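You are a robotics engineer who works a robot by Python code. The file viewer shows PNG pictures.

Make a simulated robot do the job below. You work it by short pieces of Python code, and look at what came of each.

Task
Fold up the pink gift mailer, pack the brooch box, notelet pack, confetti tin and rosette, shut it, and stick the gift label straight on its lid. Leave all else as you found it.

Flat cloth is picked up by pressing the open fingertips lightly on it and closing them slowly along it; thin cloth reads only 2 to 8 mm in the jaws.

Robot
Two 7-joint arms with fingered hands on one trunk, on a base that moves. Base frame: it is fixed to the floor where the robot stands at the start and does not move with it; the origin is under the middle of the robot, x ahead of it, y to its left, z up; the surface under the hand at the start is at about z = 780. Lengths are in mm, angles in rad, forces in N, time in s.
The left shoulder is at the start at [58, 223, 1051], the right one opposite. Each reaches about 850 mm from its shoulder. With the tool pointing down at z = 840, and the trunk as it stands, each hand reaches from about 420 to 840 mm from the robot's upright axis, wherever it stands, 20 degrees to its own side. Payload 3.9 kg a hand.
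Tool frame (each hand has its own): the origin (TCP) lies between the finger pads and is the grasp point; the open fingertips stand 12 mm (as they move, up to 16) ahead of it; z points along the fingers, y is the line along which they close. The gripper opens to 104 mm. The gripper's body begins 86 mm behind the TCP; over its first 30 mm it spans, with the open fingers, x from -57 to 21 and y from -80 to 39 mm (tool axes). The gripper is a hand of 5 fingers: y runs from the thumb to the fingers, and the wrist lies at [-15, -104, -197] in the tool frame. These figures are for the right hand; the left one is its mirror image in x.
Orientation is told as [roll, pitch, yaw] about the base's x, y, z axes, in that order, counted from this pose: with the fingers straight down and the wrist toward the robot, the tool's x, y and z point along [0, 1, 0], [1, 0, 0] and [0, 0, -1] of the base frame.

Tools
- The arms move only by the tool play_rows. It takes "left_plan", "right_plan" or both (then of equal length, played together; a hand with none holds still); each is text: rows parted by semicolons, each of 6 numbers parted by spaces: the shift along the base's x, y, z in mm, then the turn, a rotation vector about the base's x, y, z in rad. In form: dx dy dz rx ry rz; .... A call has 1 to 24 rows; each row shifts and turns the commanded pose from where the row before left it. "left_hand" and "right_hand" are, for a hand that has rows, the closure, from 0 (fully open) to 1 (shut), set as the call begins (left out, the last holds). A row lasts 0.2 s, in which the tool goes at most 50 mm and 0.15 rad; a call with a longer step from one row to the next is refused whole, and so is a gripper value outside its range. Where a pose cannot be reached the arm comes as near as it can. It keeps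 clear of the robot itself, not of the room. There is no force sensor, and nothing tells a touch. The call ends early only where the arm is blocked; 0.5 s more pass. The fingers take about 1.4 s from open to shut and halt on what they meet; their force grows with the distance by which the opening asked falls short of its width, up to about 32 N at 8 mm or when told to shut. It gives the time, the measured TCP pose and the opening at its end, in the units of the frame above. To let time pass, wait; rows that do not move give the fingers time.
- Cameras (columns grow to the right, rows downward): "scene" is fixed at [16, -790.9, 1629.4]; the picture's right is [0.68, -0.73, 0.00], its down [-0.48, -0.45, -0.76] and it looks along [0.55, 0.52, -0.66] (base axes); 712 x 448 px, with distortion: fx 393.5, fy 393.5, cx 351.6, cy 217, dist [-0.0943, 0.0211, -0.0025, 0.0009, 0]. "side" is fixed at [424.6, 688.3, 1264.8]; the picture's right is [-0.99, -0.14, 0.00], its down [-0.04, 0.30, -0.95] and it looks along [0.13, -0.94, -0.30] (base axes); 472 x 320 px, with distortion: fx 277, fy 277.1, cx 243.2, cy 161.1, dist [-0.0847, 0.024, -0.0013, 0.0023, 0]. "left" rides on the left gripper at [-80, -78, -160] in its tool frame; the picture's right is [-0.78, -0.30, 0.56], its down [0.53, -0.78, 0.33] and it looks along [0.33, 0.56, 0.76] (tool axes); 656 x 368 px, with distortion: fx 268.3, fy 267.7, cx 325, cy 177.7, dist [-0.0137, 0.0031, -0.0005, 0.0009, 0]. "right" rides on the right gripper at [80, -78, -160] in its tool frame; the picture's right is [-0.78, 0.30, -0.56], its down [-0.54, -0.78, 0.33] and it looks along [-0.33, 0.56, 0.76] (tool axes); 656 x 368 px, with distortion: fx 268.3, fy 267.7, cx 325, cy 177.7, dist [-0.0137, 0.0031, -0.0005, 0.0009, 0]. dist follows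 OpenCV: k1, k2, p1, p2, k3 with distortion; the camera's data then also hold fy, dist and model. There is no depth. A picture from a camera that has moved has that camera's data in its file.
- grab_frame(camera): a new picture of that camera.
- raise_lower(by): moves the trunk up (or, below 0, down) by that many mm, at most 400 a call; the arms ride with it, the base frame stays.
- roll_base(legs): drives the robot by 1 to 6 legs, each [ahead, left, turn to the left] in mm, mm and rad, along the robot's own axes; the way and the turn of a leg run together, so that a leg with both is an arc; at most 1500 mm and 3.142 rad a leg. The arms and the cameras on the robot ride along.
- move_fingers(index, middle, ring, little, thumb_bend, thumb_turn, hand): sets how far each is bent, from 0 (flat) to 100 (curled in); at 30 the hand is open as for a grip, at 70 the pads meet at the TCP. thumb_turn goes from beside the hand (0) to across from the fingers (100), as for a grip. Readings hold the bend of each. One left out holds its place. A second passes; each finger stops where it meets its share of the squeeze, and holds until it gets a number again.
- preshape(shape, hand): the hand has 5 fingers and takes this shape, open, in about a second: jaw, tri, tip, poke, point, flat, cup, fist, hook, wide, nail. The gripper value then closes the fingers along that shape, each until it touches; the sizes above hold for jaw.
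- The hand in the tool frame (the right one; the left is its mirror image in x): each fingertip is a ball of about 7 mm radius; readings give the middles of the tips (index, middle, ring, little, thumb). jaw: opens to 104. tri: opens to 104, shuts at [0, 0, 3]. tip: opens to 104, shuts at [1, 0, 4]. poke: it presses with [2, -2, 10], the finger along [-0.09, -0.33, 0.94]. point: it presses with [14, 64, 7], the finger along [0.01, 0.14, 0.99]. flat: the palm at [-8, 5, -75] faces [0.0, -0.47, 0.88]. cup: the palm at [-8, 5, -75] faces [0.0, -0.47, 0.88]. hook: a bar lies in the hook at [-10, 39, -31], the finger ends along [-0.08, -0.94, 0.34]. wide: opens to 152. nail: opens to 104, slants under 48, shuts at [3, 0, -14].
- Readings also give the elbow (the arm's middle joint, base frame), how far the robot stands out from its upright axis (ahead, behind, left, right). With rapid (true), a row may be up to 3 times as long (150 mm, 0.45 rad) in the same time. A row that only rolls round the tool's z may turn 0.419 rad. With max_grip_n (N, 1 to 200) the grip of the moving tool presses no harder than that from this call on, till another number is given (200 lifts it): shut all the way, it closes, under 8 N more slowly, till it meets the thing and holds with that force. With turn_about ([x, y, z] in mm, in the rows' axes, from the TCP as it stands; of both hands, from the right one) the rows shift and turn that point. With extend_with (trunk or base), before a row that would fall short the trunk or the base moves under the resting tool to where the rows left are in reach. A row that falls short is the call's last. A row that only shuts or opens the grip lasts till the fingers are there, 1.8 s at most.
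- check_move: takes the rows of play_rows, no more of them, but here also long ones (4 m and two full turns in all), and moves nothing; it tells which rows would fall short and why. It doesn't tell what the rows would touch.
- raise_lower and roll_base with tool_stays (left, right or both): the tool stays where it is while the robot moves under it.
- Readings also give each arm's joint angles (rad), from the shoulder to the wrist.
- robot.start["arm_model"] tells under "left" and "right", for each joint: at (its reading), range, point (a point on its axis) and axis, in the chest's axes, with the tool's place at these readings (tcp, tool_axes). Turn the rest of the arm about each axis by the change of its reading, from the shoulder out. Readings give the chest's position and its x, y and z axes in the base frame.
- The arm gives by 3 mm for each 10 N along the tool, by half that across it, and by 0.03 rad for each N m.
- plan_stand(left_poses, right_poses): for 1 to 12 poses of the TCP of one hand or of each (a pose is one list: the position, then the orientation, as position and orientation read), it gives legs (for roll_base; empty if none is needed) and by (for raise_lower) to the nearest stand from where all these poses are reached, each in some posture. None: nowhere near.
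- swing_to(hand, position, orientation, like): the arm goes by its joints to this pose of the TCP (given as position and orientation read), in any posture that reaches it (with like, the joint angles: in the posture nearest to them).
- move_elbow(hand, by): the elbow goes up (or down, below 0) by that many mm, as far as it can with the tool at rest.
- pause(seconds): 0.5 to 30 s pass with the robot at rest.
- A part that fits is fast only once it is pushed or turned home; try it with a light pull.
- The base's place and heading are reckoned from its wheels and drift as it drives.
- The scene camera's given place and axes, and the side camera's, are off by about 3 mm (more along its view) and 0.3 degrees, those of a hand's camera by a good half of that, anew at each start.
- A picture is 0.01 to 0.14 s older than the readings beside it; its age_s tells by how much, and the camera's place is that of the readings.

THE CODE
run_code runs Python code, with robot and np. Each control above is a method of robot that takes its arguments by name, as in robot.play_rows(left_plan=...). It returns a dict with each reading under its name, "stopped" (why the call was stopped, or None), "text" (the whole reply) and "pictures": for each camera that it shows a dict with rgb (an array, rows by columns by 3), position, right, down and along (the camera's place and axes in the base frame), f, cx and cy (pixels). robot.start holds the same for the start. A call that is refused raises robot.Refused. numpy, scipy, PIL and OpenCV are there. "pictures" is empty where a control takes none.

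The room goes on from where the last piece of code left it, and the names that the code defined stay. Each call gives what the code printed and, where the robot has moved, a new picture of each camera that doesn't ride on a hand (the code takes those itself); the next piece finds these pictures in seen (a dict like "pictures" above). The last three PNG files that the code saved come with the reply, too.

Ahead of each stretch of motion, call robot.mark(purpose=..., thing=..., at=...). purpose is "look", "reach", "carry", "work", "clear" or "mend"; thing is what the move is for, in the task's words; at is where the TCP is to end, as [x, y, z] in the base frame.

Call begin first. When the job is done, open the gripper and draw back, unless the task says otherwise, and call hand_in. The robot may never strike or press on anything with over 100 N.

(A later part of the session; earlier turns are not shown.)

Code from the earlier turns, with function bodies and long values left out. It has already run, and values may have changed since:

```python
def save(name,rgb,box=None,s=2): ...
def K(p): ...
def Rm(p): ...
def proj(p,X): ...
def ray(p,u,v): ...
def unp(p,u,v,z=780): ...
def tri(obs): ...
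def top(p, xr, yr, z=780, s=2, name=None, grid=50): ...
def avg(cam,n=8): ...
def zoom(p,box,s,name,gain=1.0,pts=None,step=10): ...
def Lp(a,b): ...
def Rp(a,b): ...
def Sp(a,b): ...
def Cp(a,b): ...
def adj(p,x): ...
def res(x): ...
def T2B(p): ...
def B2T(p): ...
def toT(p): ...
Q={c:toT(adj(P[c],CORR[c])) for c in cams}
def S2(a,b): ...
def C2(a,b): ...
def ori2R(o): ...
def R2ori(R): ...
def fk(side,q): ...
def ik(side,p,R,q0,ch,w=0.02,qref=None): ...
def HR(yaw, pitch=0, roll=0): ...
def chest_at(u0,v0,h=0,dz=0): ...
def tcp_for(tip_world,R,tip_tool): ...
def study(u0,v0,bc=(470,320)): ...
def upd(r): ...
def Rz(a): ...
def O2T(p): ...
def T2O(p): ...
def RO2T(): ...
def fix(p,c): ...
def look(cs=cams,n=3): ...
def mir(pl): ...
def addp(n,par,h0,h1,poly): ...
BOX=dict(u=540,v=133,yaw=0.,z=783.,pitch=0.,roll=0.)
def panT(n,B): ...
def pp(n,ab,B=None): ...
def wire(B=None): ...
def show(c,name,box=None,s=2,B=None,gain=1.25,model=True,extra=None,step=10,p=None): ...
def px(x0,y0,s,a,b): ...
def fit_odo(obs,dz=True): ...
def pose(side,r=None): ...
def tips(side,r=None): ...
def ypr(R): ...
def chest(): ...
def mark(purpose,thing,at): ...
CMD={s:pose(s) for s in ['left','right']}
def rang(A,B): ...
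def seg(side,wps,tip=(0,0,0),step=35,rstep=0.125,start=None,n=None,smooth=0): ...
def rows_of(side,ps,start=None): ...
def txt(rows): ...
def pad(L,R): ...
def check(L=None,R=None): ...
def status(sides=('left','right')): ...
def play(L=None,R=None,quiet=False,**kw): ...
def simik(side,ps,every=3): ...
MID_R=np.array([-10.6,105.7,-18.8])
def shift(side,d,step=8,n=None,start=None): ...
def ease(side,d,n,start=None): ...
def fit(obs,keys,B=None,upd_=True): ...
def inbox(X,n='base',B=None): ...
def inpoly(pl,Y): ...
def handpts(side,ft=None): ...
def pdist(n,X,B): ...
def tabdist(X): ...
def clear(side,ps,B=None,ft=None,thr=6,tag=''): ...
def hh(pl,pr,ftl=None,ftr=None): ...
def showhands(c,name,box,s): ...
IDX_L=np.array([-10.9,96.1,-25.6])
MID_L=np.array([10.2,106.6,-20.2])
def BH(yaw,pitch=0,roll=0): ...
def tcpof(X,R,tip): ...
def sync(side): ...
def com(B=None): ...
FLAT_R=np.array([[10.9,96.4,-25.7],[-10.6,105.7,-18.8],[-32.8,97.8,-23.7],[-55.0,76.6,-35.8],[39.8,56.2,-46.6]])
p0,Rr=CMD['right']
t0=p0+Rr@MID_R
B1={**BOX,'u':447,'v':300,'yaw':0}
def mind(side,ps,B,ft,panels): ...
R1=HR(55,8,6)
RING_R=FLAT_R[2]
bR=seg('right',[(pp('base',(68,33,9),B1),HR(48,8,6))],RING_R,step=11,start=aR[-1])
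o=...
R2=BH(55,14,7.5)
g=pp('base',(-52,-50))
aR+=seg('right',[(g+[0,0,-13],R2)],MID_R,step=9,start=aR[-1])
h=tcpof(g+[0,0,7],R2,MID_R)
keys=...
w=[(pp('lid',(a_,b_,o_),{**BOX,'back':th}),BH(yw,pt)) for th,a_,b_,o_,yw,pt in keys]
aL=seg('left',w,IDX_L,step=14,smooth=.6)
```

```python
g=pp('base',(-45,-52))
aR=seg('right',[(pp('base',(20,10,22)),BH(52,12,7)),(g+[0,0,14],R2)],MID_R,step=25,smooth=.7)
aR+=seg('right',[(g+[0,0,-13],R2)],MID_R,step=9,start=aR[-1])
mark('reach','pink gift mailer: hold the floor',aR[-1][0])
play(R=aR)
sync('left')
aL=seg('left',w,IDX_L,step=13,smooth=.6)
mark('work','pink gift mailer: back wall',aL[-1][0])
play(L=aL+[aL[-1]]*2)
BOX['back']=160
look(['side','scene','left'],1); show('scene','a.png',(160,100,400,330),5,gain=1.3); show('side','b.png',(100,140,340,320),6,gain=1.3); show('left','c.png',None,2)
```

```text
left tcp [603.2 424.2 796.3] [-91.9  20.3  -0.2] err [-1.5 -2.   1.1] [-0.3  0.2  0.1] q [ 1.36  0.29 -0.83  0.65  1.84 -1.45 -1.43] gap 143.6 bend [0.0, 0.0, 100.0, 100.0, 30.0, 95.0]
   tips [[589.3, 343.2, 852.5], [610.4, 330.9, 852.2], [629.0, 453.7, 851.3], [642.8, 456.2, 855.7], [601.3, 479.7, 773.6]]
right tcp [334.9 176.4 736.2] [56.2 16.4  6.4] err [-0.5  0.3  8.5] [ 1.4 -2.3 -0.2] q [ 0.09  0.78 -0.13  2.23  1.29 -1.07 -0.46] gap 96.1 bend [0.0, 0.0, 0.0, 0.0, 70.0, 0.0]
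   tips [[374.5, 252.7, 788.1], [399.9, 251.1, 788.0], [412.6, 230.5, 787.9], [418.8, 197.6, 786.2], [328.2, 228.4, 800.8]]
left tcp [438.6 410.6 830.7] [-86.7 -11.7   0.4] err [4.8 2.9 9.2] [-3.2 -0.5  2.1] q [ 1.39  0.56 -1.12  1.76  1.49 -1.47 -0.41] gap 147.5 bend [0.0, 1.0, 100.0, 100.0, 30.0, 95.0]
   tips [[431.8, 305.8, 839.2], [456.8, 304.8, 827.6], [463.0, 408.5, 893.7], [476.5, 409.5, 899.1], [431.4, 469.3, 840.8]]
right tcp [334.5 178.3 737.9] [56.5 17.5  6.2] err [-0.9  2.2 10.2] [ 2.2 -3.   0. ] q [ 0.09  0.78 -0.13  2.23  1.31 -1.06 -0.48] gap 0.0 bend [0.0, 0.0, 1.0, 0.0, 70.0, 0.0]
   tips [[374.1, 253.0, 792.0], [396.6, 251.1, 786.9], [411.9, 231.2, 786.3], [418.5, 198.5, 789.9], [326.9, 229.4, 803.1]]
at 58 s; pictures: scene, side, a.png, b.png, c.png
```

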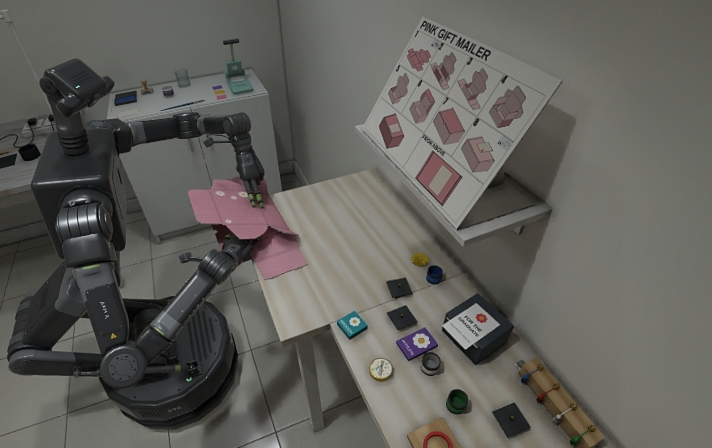

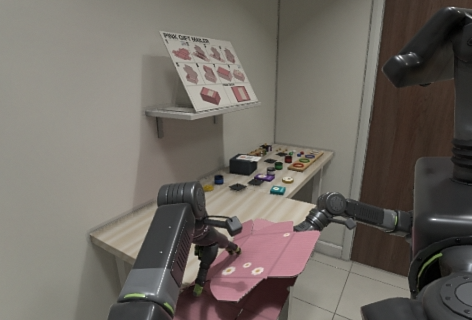

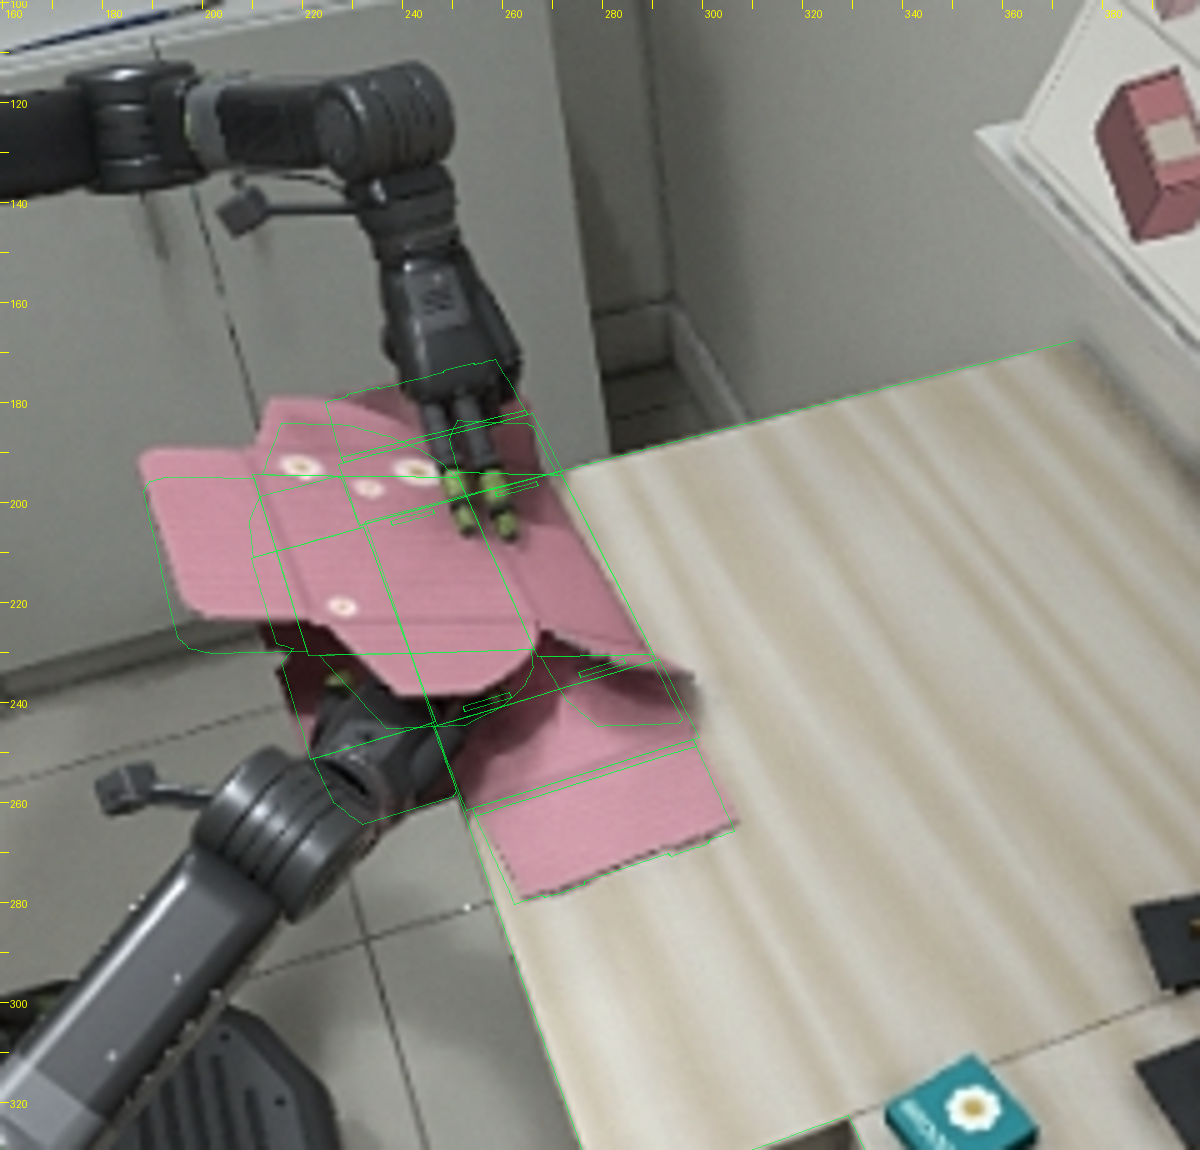

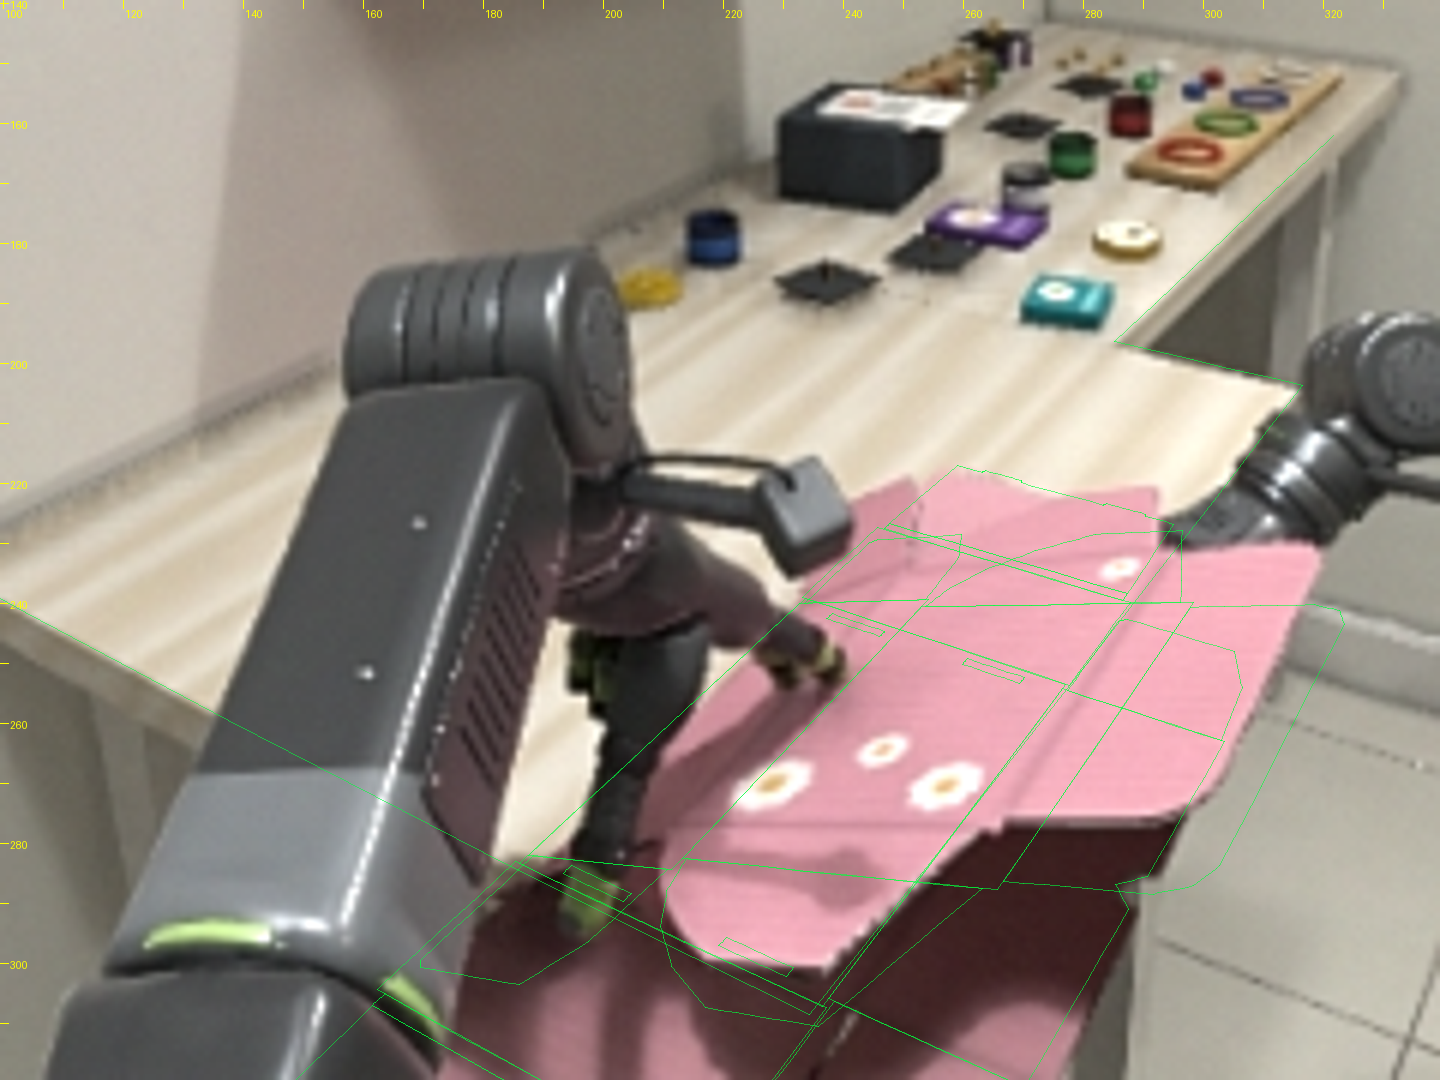

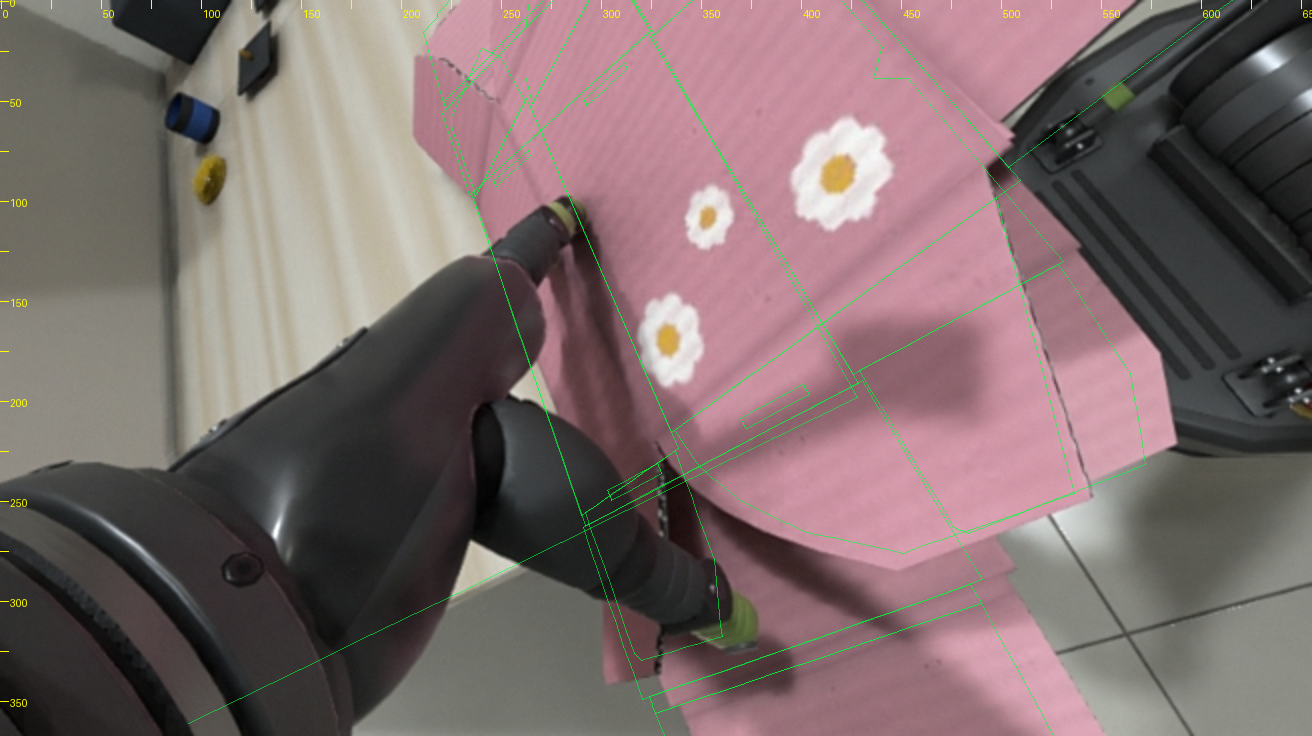

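```python
o=[('side',px(100,140,6,*q),n,ab) for q,n,ab in [((1000,828),'lid',(288,97)),((1160,485),'dustR',(257,-166)),((830,970),'dustL',(257,166)),((912,477),'earBR',(131,-172.5))]]
o+=[('scene',px(160,100,5,*q),n,ab) for q,n,ab in [((520,899),'inR',(-66,-269)),((738,824),'inR',(66,-269)),((537,622),'lid',(149,-97)),((330,622),'lid',(288,-97)),((400,693),'dustR',(257,-166)),((694,675),'earBR',(76,-172))]]
o+=[('left',px(0,0,2,*q),n,ab) for q,n,ab in [((1093,497),'dustL',(257,166)),((1013,133),'lid',(288,97)),((607,683),'earBL',(76,172)),((660,675),'earBL',(131,172.5)),((440,58),'earBR',(131,-172.5)),((415,56),'earBR',(76,-172))]]
BOX.update(back=150,earBL=-30,earBR=-30)
fit(o,['u','v','yaw','back','lid','earBL','earBR','dustL','dustR'])
show('left','c.png',None,2); show('right','a.png',None,2,p=fix(avg('right',1),'right'),gain=1.8)
show('scene','b.png',(240,180,320,270),12,gain=1.5,model=False)
```

```text
{'u': 440.6, 'v': 306.2, 'yaw': 3.3, 'back': 146.7, 'lid': 11.0, 'earBL': -21.1, 'earBR': -18.6, 'dustL': 1.0, 'dustR': -0.3} res [-1.0, 0.0, 0.1, -0.4, -1.9, -0.1, 1.4, 0.4, 0.9, 0.3, 0.6, -0.4, 0.7, 0.4, -2.4, 0.3, 0.1, 0.4, 0.3, 1.7, 0.9, 0.1, -0.3, 0.3, -0.1, 0.0, 0.1, -0.9, -9.6, -5.5, 0.7, 36.9]
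at 58 s; pictures: c.png, a.png, b.png
```

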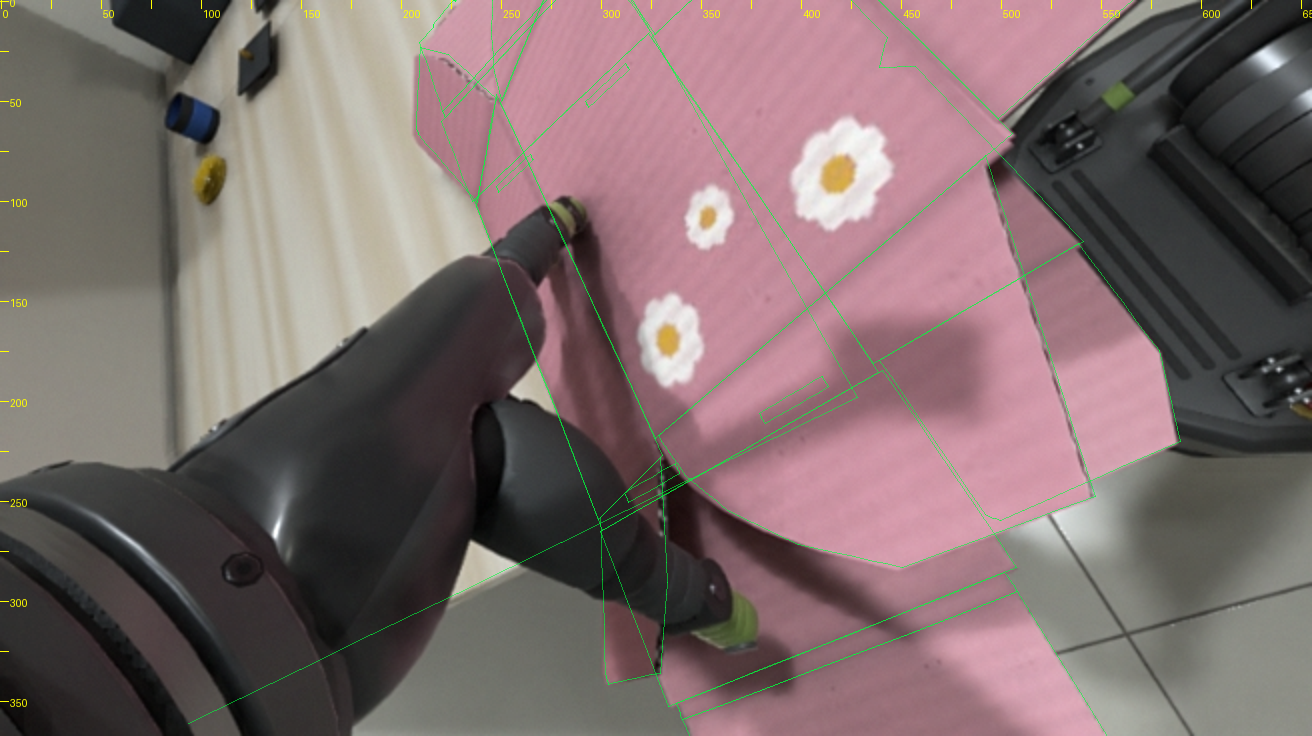

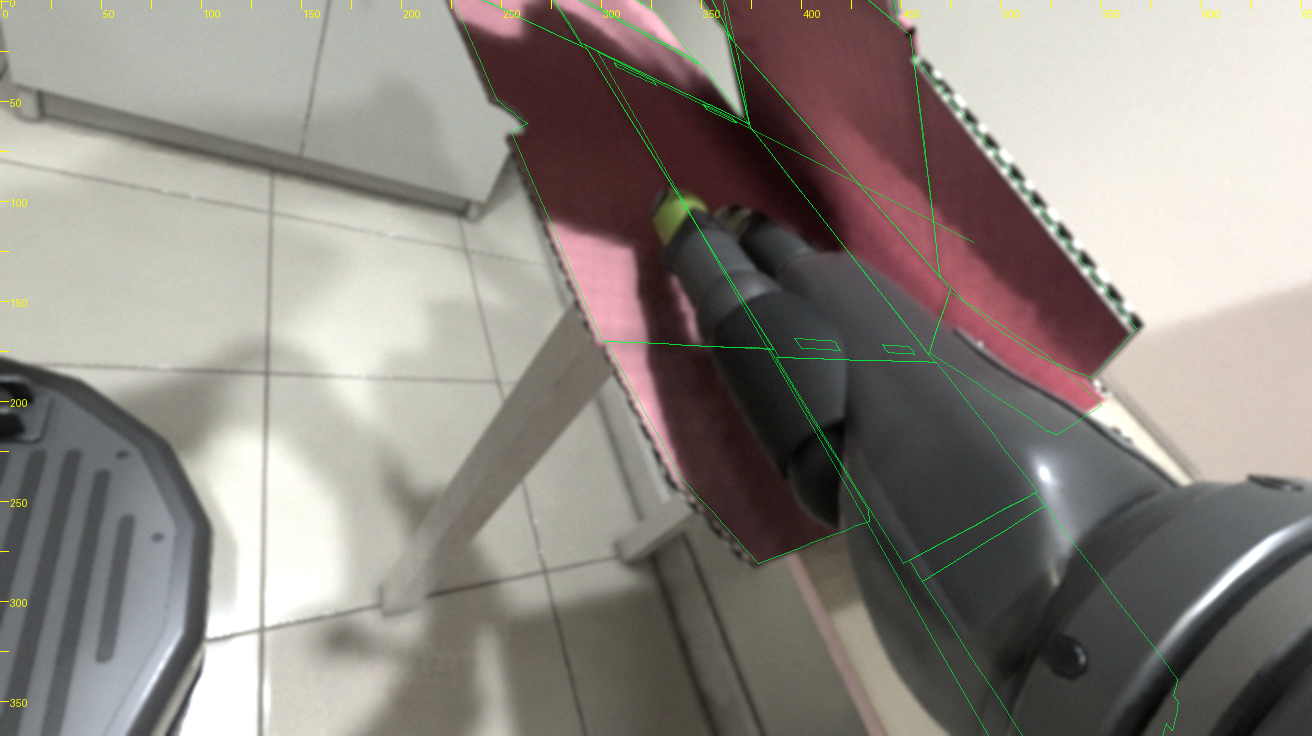

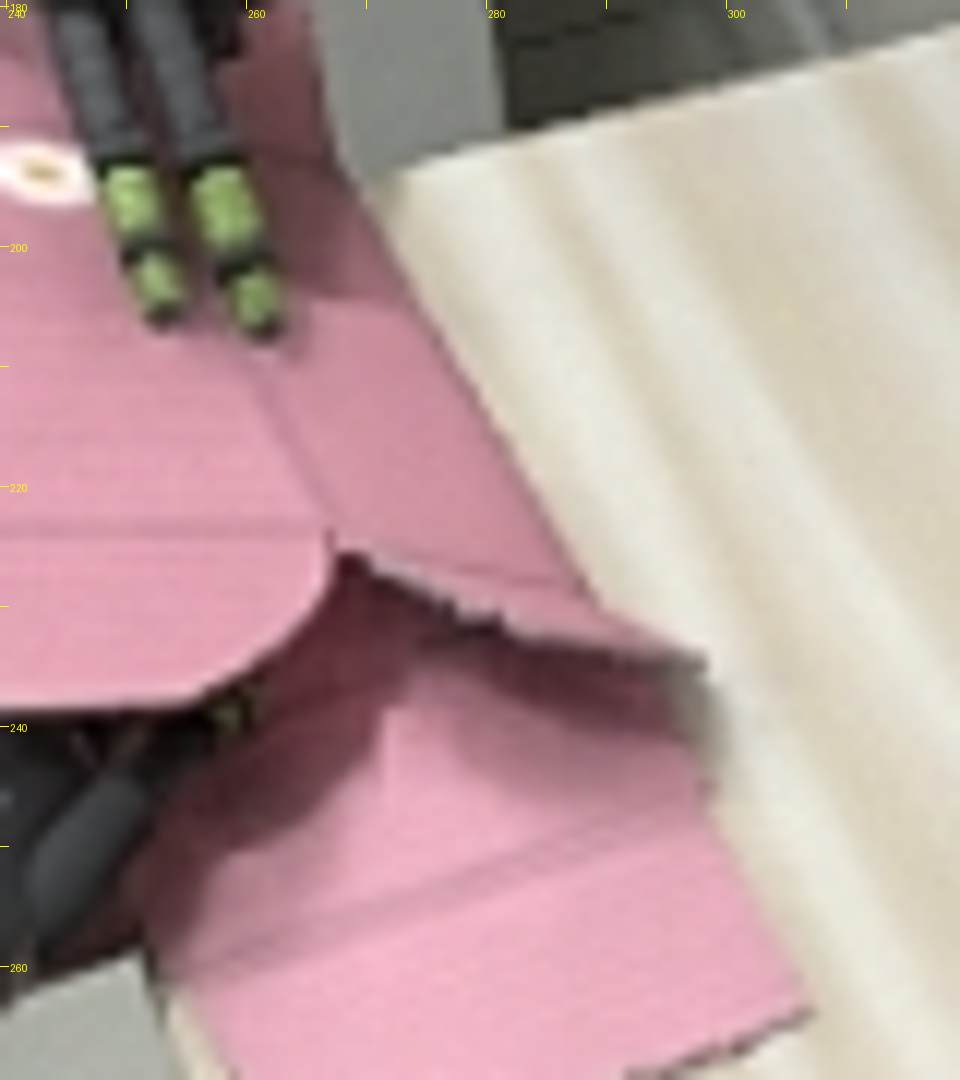

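```python
BOX['lid']=0
keys=[(147,170,5,-9.5,-93,-12),(130,170,8,-9.5,-96,-6),(110,170,12,-9.5,-98,2),(92,170,22,-10,-98,10),(78,170,40,-12,-96,16),(60,168,60,-16,-94,20)]
w=[(pp('lid',(a_,b_,o_),{**BOX,'back':th}),BH(yw,pt)) for th,a_,b_,o_,yw,pt in keys]
bL=seg('left',w,IDX_L,step=18,smooth=.6)
mark('clear','pink gift mailer: back wall',bL[-1][0])
play(L=bL)
BOX.update(back=72,earBL=0,earBR=0,dustL=0,dustR=0)
look(n=2); show('scene','a.png',(160,100,400,330),5,gain=1.3); show('side','b.png',(100,140,340,320),6,gain=1.3); show('left','c.png',None,2)
```

```text
left tcp [585.9 457.9 801.6] [-90.8  20.2   0. ] err [ 3.5  2.7 -0.2] [-0.2  0.  -0.1] q [ 1.3   0.43 -0.84  0.86  1.89 -1.43 -1.35] gap 143.7 bend [0.0, 0.0, 100.0, 100.0, 30.0, 95.0]
   tips [[572.3, 377.0, 857.9], [594.1, 363.7, 858.0], [611.0, 487.9, 856.7], [624.6, 490.7, 861.1], [583.0, 513.4, 778.9]]
right tcp [334.6 178.  737.4] [56.6 17.2  6.2] err [-0.8  1.9  9.7] [ 2.  -2.8  0.2] q [ 0.09  0.78 -0.13  2.23  1.31 -1.06 -0.47] gap 0.0 bend [0.0, 0.0, 0.0, 0.0, 70.0, 0.0]
   tips [[374.1, 253.0, 791.2], [398.4, 250.6, 787.3], [412.7, 231.9, 786.3], [418.8, 198.6, 788.4], [327.0, 229.3, 802.4]]
at 61 s; pictures: scene, side, a.png, b.png, c.png
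```

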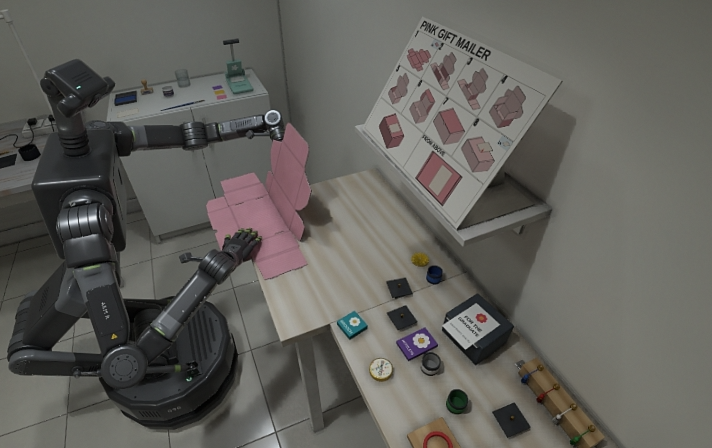

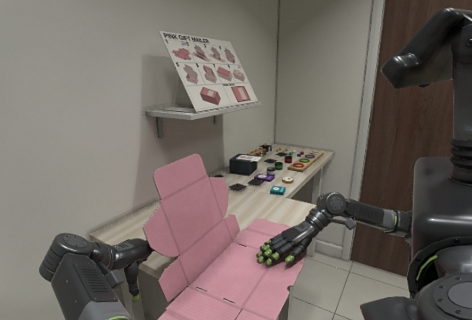

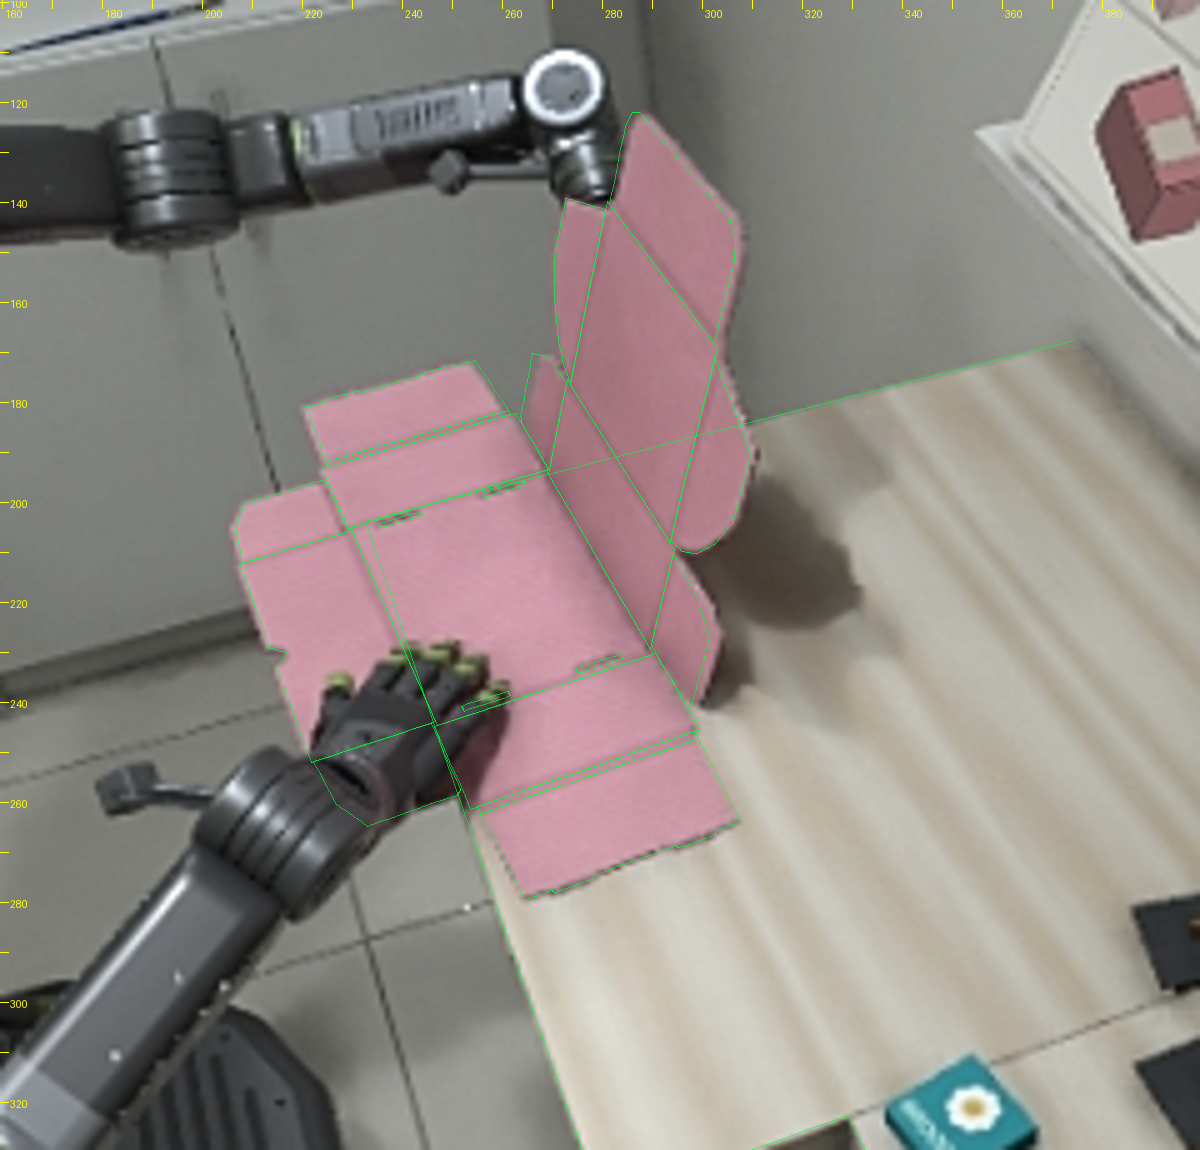

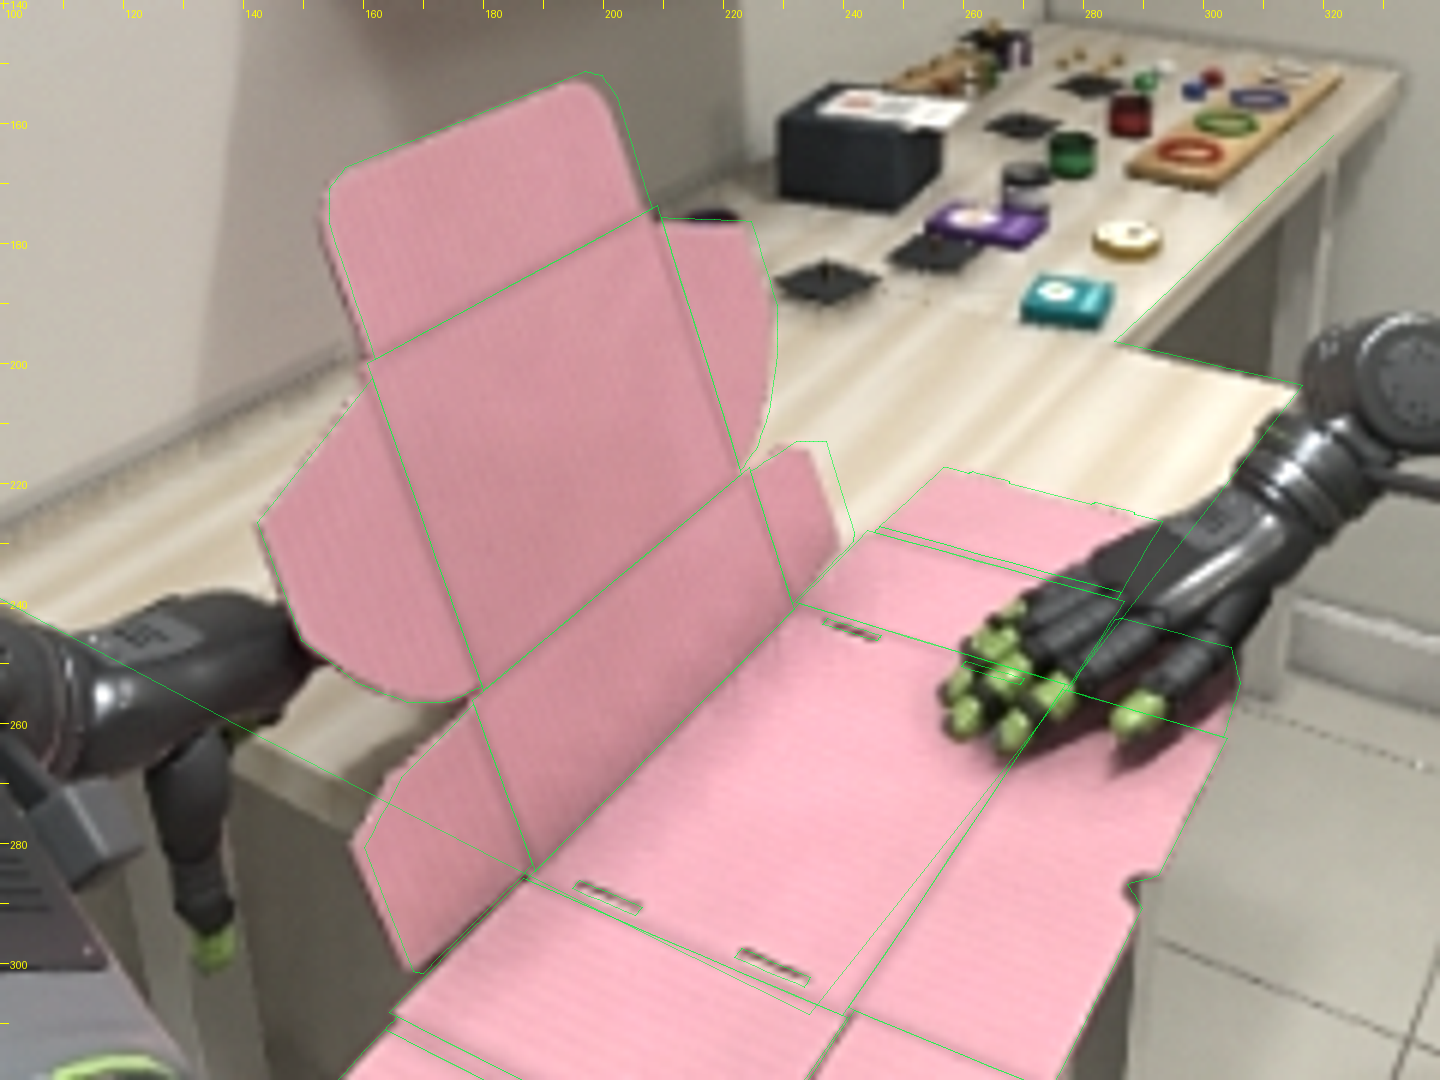

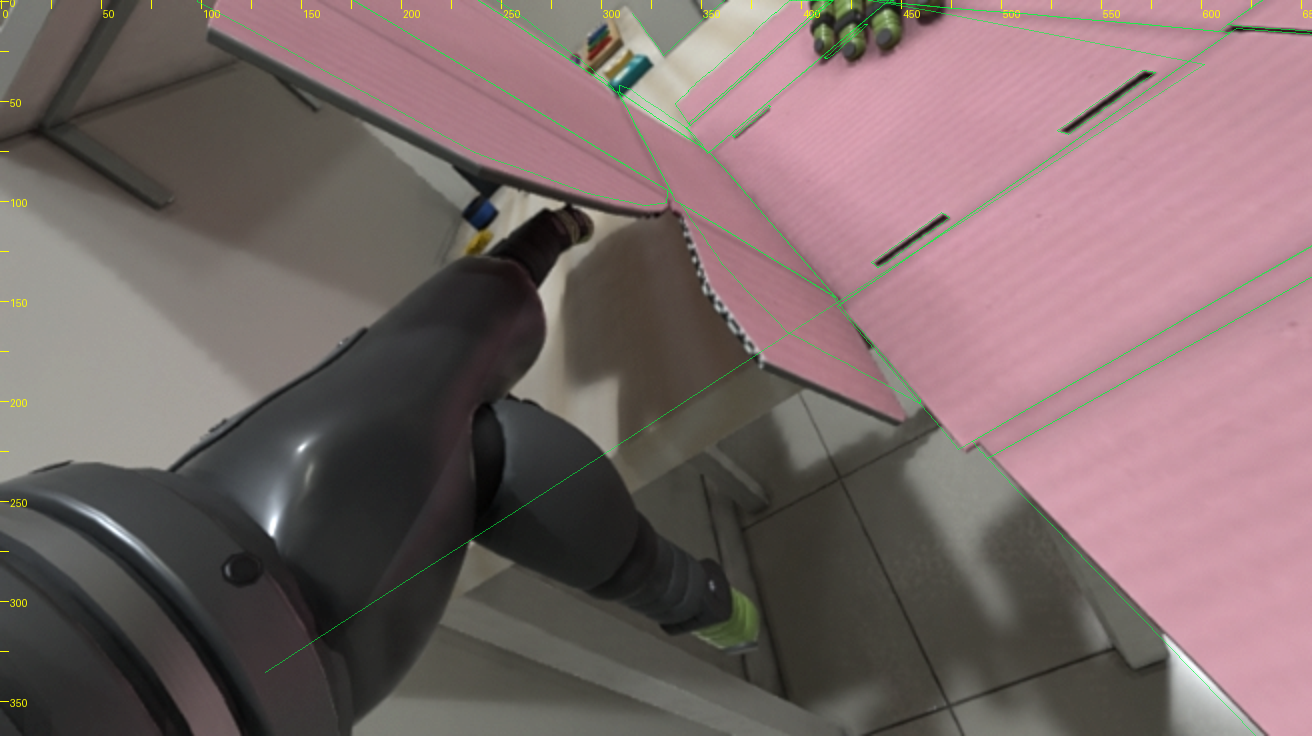

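```python
o=[('side',px(100,140,6,*q),n,ab) for q,n,ab in [((607,895),'base',(37.5,102)),((772,964),'base',(-37.5,102)),((851,628),'base',(37.5,-102)),((362,365),'lid',(288,97)),((650,215),'lid',(288,-97)),((256,524),'dustL',(257,166)),((351,845),'earBL',(131,172.5)),((808,450),'earBR',(131,-172.5)),((480,690),'lid',(149,97))]]
o+=[('scene',px(160,100,5,*q),n,ab) for q,n,ab in [((524,899),'inR',(-66,-269)),((740,822),'inR',(66,-269)),((302,407),'inL',(-66,269)),((474,360),'inL',(66,269))]]
o+=[('left',px(0,0,2,*q),n,ab) for q,n,ab in [((764,362),'earBL',(131,172.5)),((912,240),'base',(37.5,102)),((1107,101),'base',(-37.5,102)),((670,205),'lid',(149,97))]]
fit(o,['u','v','yaw','back','lid','earBL','earBR'])
A=Q['left']['rgb'].copy(); A2=Q['side']['rgb'].copy()
upd(robot.pause(seconds=6)); look(n=3)
def anag(a,b): return np.dstack([a[...,1],b[...,1],b[...,1]])
save('a.png',anag(A,Q['left']['rgb']),(80,0,480,240),3); save('b.png',anag(A2,Q['side']['rgb']),(120,140,300,320),5)
```

```text
{'u': 440.1, 'v': 306.4, 'yaw': 3.5, 'back': 68.6, 'lid': 3.9, 'earBL': -6.1, 'earBR': -7.2} res [0.2, 0.7, 0.4, 0.8, 0.2, 0.4, 0.1, 0.2, 0.3, -1.2, -0.6, 0.0, -0.7, 0.4, -0.1, -0.8, -0.6, 0.3, 0.3, 0.2, 0.3, -0.2, 0.5, 0.1, -0.1, 0.2, -0.1, -0.2, 0.0, -0.2, 0.3, -0.0, -1.4, -0.7]
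at 67 s; pictures: scene, side, a.png, b.png
```

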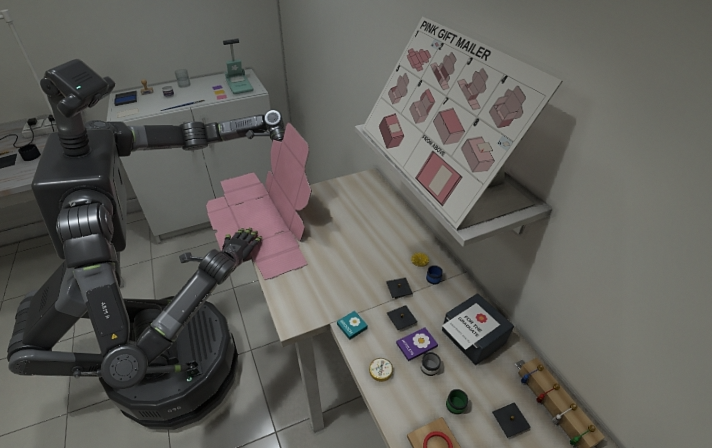

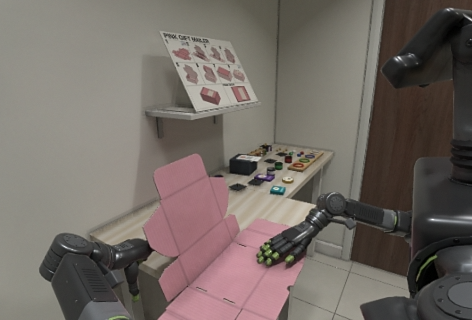

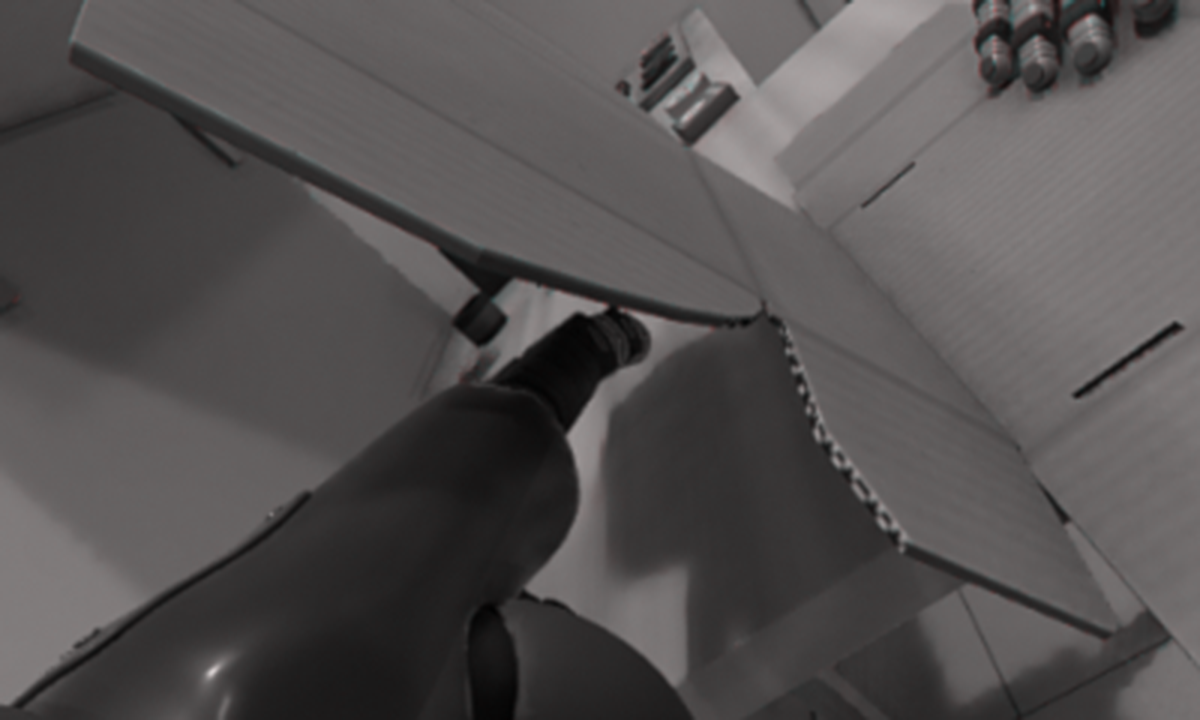

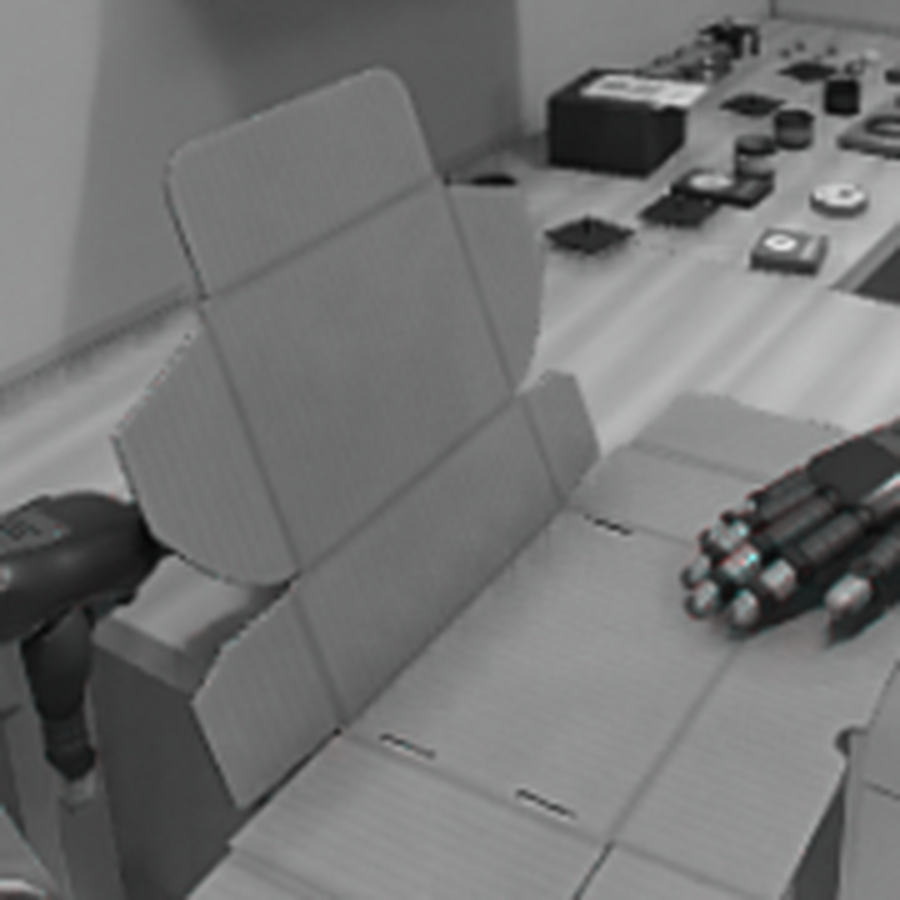

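```python
_hp=handpts
def handpts(side,ft=None):
    H,r,nm=_hp(side,ft); r=r.copy()
    for i,n in enumerate(nm):
        if n=='adapter': r[i]=32
        if n=='wrist': r[i]=53
    return H,r,nm
PT_L=np.array([[-10.9,96.1,-25.6],[10.2,106.6,-20.2],[24.7,-9.4,-62.2],[38.3,-10.7,-67.4],[-3,-59.6,1.8]]); PT_R=PT_L*[-1,1,1]
def touch(side,n,ab,B,R,tip,ft=None,gap=0,only=('idx','mid','ring','lit'),face=-1):
    """TCP pose with `tip` over panel point ab, shifted along the normal till the fingers just touch the outer face"""
    H,r,nm=handpts(side,ft); k=np.array([x.startswith(only) for x in nm]); H=H[k]; r=r[k]
    for o in np.arange(60,0,-.5):
        ps=tcpof(pp(n,(*ab,face*o),B),R,tip); d,Y=pdist(n,H@R.T+ps[0],B)
        if (d-r-1.3).min()<=gap: break
    return ps
def thru(side,poses,tip,**kw): return seg(side,[(p+R@np.array(tip),R) for p,R in poses],tip,**kw)
for roll in (0,-8,-14):
  for a_ in (28,38):
    R3=BH(90,-15,roll); h=tcpof(pp('base',(a_,15,7)),R3,MID_R)
    print(roll,a_,inbox(PT_R@R3.T+h[0]).round(0)[[0,4]].tolist(),mind('right',h,{**BOX,'front':142},PT_R,['front','earFR','back','earBR','lid','dustR','outR','inR']))
TL=(IDX_L+MID_L)/2
print('back-left ear')
EB=[]
for e,r_,yw,pt in [(-6,46,-88,-4),(20,46,-88,-6),(50,46,-88,-10),(80,44,-88,-12),(110,42,-90,-13),(135,42,-90,-14),(155,42,-88,-14)]:
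    B={**BOX,'earBL':e}; ps=touch('left','earBL',(96,104+r_),B,BH(yw,pt),TL,PT_L); EB.append(ps)
    clear('left',ps,B,PT_L,tag='%d %s'%(e,inbox(ps[0]+ps[1]@PT_L[:2].T.T[0]).round(0)),thr=8)
```

```text
0 28 [[7.0, 7.0, 16.0], [14.0, -150.0, 30.0]] {'front': 4, 'earFR': 13, 'back': 22, 'earBR': 31, 'lid': 22, 'dustR': 34, 'outR': 21, 'inR': 43}
0 38 [[16.0, 7.0, 16.0], [24.0, -150.0, 30.0]] {'front': 14, 'earFR': 22, 'back': 13, 'earBR': 22, 'lid': 13, 'dustR': 24, 'outR': 21, 'inR': 43}
-8 28 [[6.0, 7.0, 13.0], [17.0, -150.0, 28.0]] {'front': 0, 'earFR': 11, 'back': 31, 'earBR': 36, 'lid': 31, 'dustR': 40, 'outR': 19, 'inR': 42}
-8 38 [[16.0, 7.0, 13.0], [27.0, -150.0, 28.0]] {'front': 9, 'earFR': 19, 'back': 22, 'earBR': 27, 'lid': 22, 'dustR': 31, 'outR': 19, 'inR': 42}
-14 28 [[5.0, 6.0, 11.0], [20.0, -151.0, 27.0]] {'front': -4, 'earFR': 9, 'back': 36, 'earBR': 39, 'lid': 38, 'dustR': 44, 'outR': 18, 'inR': 41}
-14 38 [[15.0, 6.0, 11.0], [30.0, -151.0, 27.0]] {'front': 5, 'earFR': 16, 'back': 27, 'earBR': 30, 'lid': 29, 'dustR': 34, 'outR': 18, 'inR': 41}
back-left ear
-6 [102. 151.  13.] | earBL:idxD 0o
20 [ 70. 158.  26.] | earBL:idxD 0o
50 [ 44. 147.  37.] | earBL:idxTIP 0o
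80 [ 31. 126.  42.] | earBL:midTIP 0o
110 [ 28. 109.  43.] | earBL:midTIP 0o
135 [30. 92. 43.] | earBL:midTIP 0o
155 [36. 78. 40.] | earBL:midTIP 0o; dustL:litP 4i
at 67 s; pictures: none, as the robot has not moved
```

```python
R3=BH(90,-15,-7); p0,Rr=CMD['right']; t0=p0+Rr@MID_R
g=pp('base',(38,14))
a1=seg('right',[(t0+[0,0,30],Rr),(pp('base',(-5,-25,42)),BH(70,-2,2)),(g+[0,0,36],R3)],MID_R,step=25,smooth=.7)
a2=seg('right',[(g+[0,0,-11],R3)],MID_R,step=10,start=a1[-1])
for i,x in enumerate(a1): clear('right',x,ft=FLAT_R,tag=str(i))
sync('left')
pre=tcpof(pp('earBL',(100,150,-32)),BH(-88,4),TL)
aL=thru('left',[pre],TL,step=18)
for x in aL: clear('left',x,ft=PT_L,tag='L')
bL=thru('left',EB,TL,step=10,smooth=.5,start=aL[-1])
check(aL+bL,a1+a2); print(hh(EB[-1],a2[-1],PT_L,PT_R),len(bL))
```

```text
0 | base:ringTIP 1i; outR:litTIP 5i; TABLE:ringTIP 3
1 | 
2 | 
3 | 
4 | 
5 | 
6 | 
7 | 
8 | 
L | 
L | 
L | 
L | 
L | earBL:idxP 3o
L | earBL:idxP 3o
L | earBL:idxD 4o
every row is in reach
left fingertips at the last pose, as now bent (base frame): [[586.0, 177.0, 823.0], [604.0, 161.0, 815.0], [648.0, 256.0, 884.0], [661.0, 252.0, 889.0], [639.0, 325.0, 834.0]]
right fingertips at the last pose, as now bent (base frame): [[545.0, 116.0, 780.0], [569.0, 116.0, 774.0], [587.0, 103.0, 784.0], [601.0, 81.0, 804.0], [504.0, 93.0, 808.0]]
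midTIP-midTIP 58 16
at 67 s; pictures: scene, side
```

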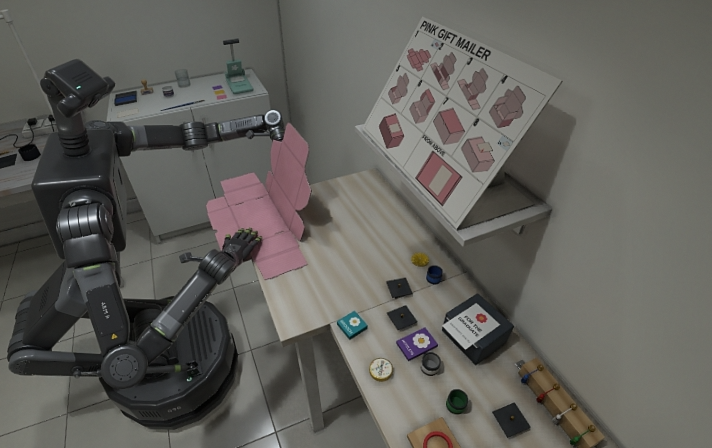

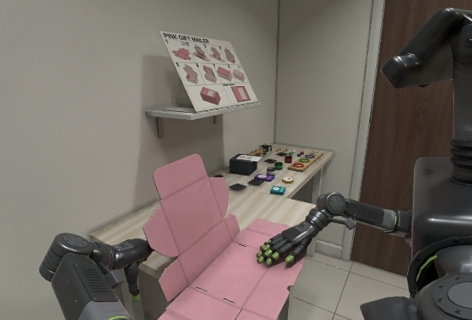

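```python
mark('reach','pink gift mailer: hold the floor',a2[-1][0])
play(aL,a1,quiet=True)
r=upd(robot.move_fingers(hand='right',index=0,middle=0,ring=100,little=100,thumb_bend=30,thumb_turn=97)); print(r['right_bend'])
play(R=[a1[-1]]*4+a2)
look(n=1); show('side','b.png',(100,140,340,320),6,gain=1.3); show('left','c.png',None,2); show('right','a.png',None,2)
```

```text
[0.0, 0.0, 46.0, 52.0, 32.0, 35.0]
left tcp [536.1 555.3 767.7] [-84.3   4.2   0. ] err [-1.6 -3.3  1.3] [-0.2 -0.   0.2] q [ 1.2   0.73 -0.91  1.25  1.75 -1.37 -1.14] gap 143.3 bend [0.0, 0.0, 100.0, 100.0, 30.0, 95.0]
   tips [[533.1, 461.0, 799.4], [556.2, 450.7, 795.9], [559.3, 571.6, 829.0], [572.7, 574.6, 834.1], [526.5, 614.2, 761.2]]
right tcp [475.3 216.1 789.1] [ 93.2 -12.5  -7.6] err [-0.2  1.   9. ] [ 2.5 -0.5 -0.2] q [ 1.08  0.49 -0.74  1.69  1.22 -1.65 -0.82] gap 143.8 bend [0.0, 0.0, 92.0, 94.0, 18.0, 98.0]
   tips [[455.2, 314.0, 790.5], [477.4, 327.2, 787.9], [492.3, 206.9, 843.4], [508.4, 211.6, 852.6], [473.5, 157.4, 800.4]]
at 74 s; pictures: scene, side, b.png, c.png, a.png
```

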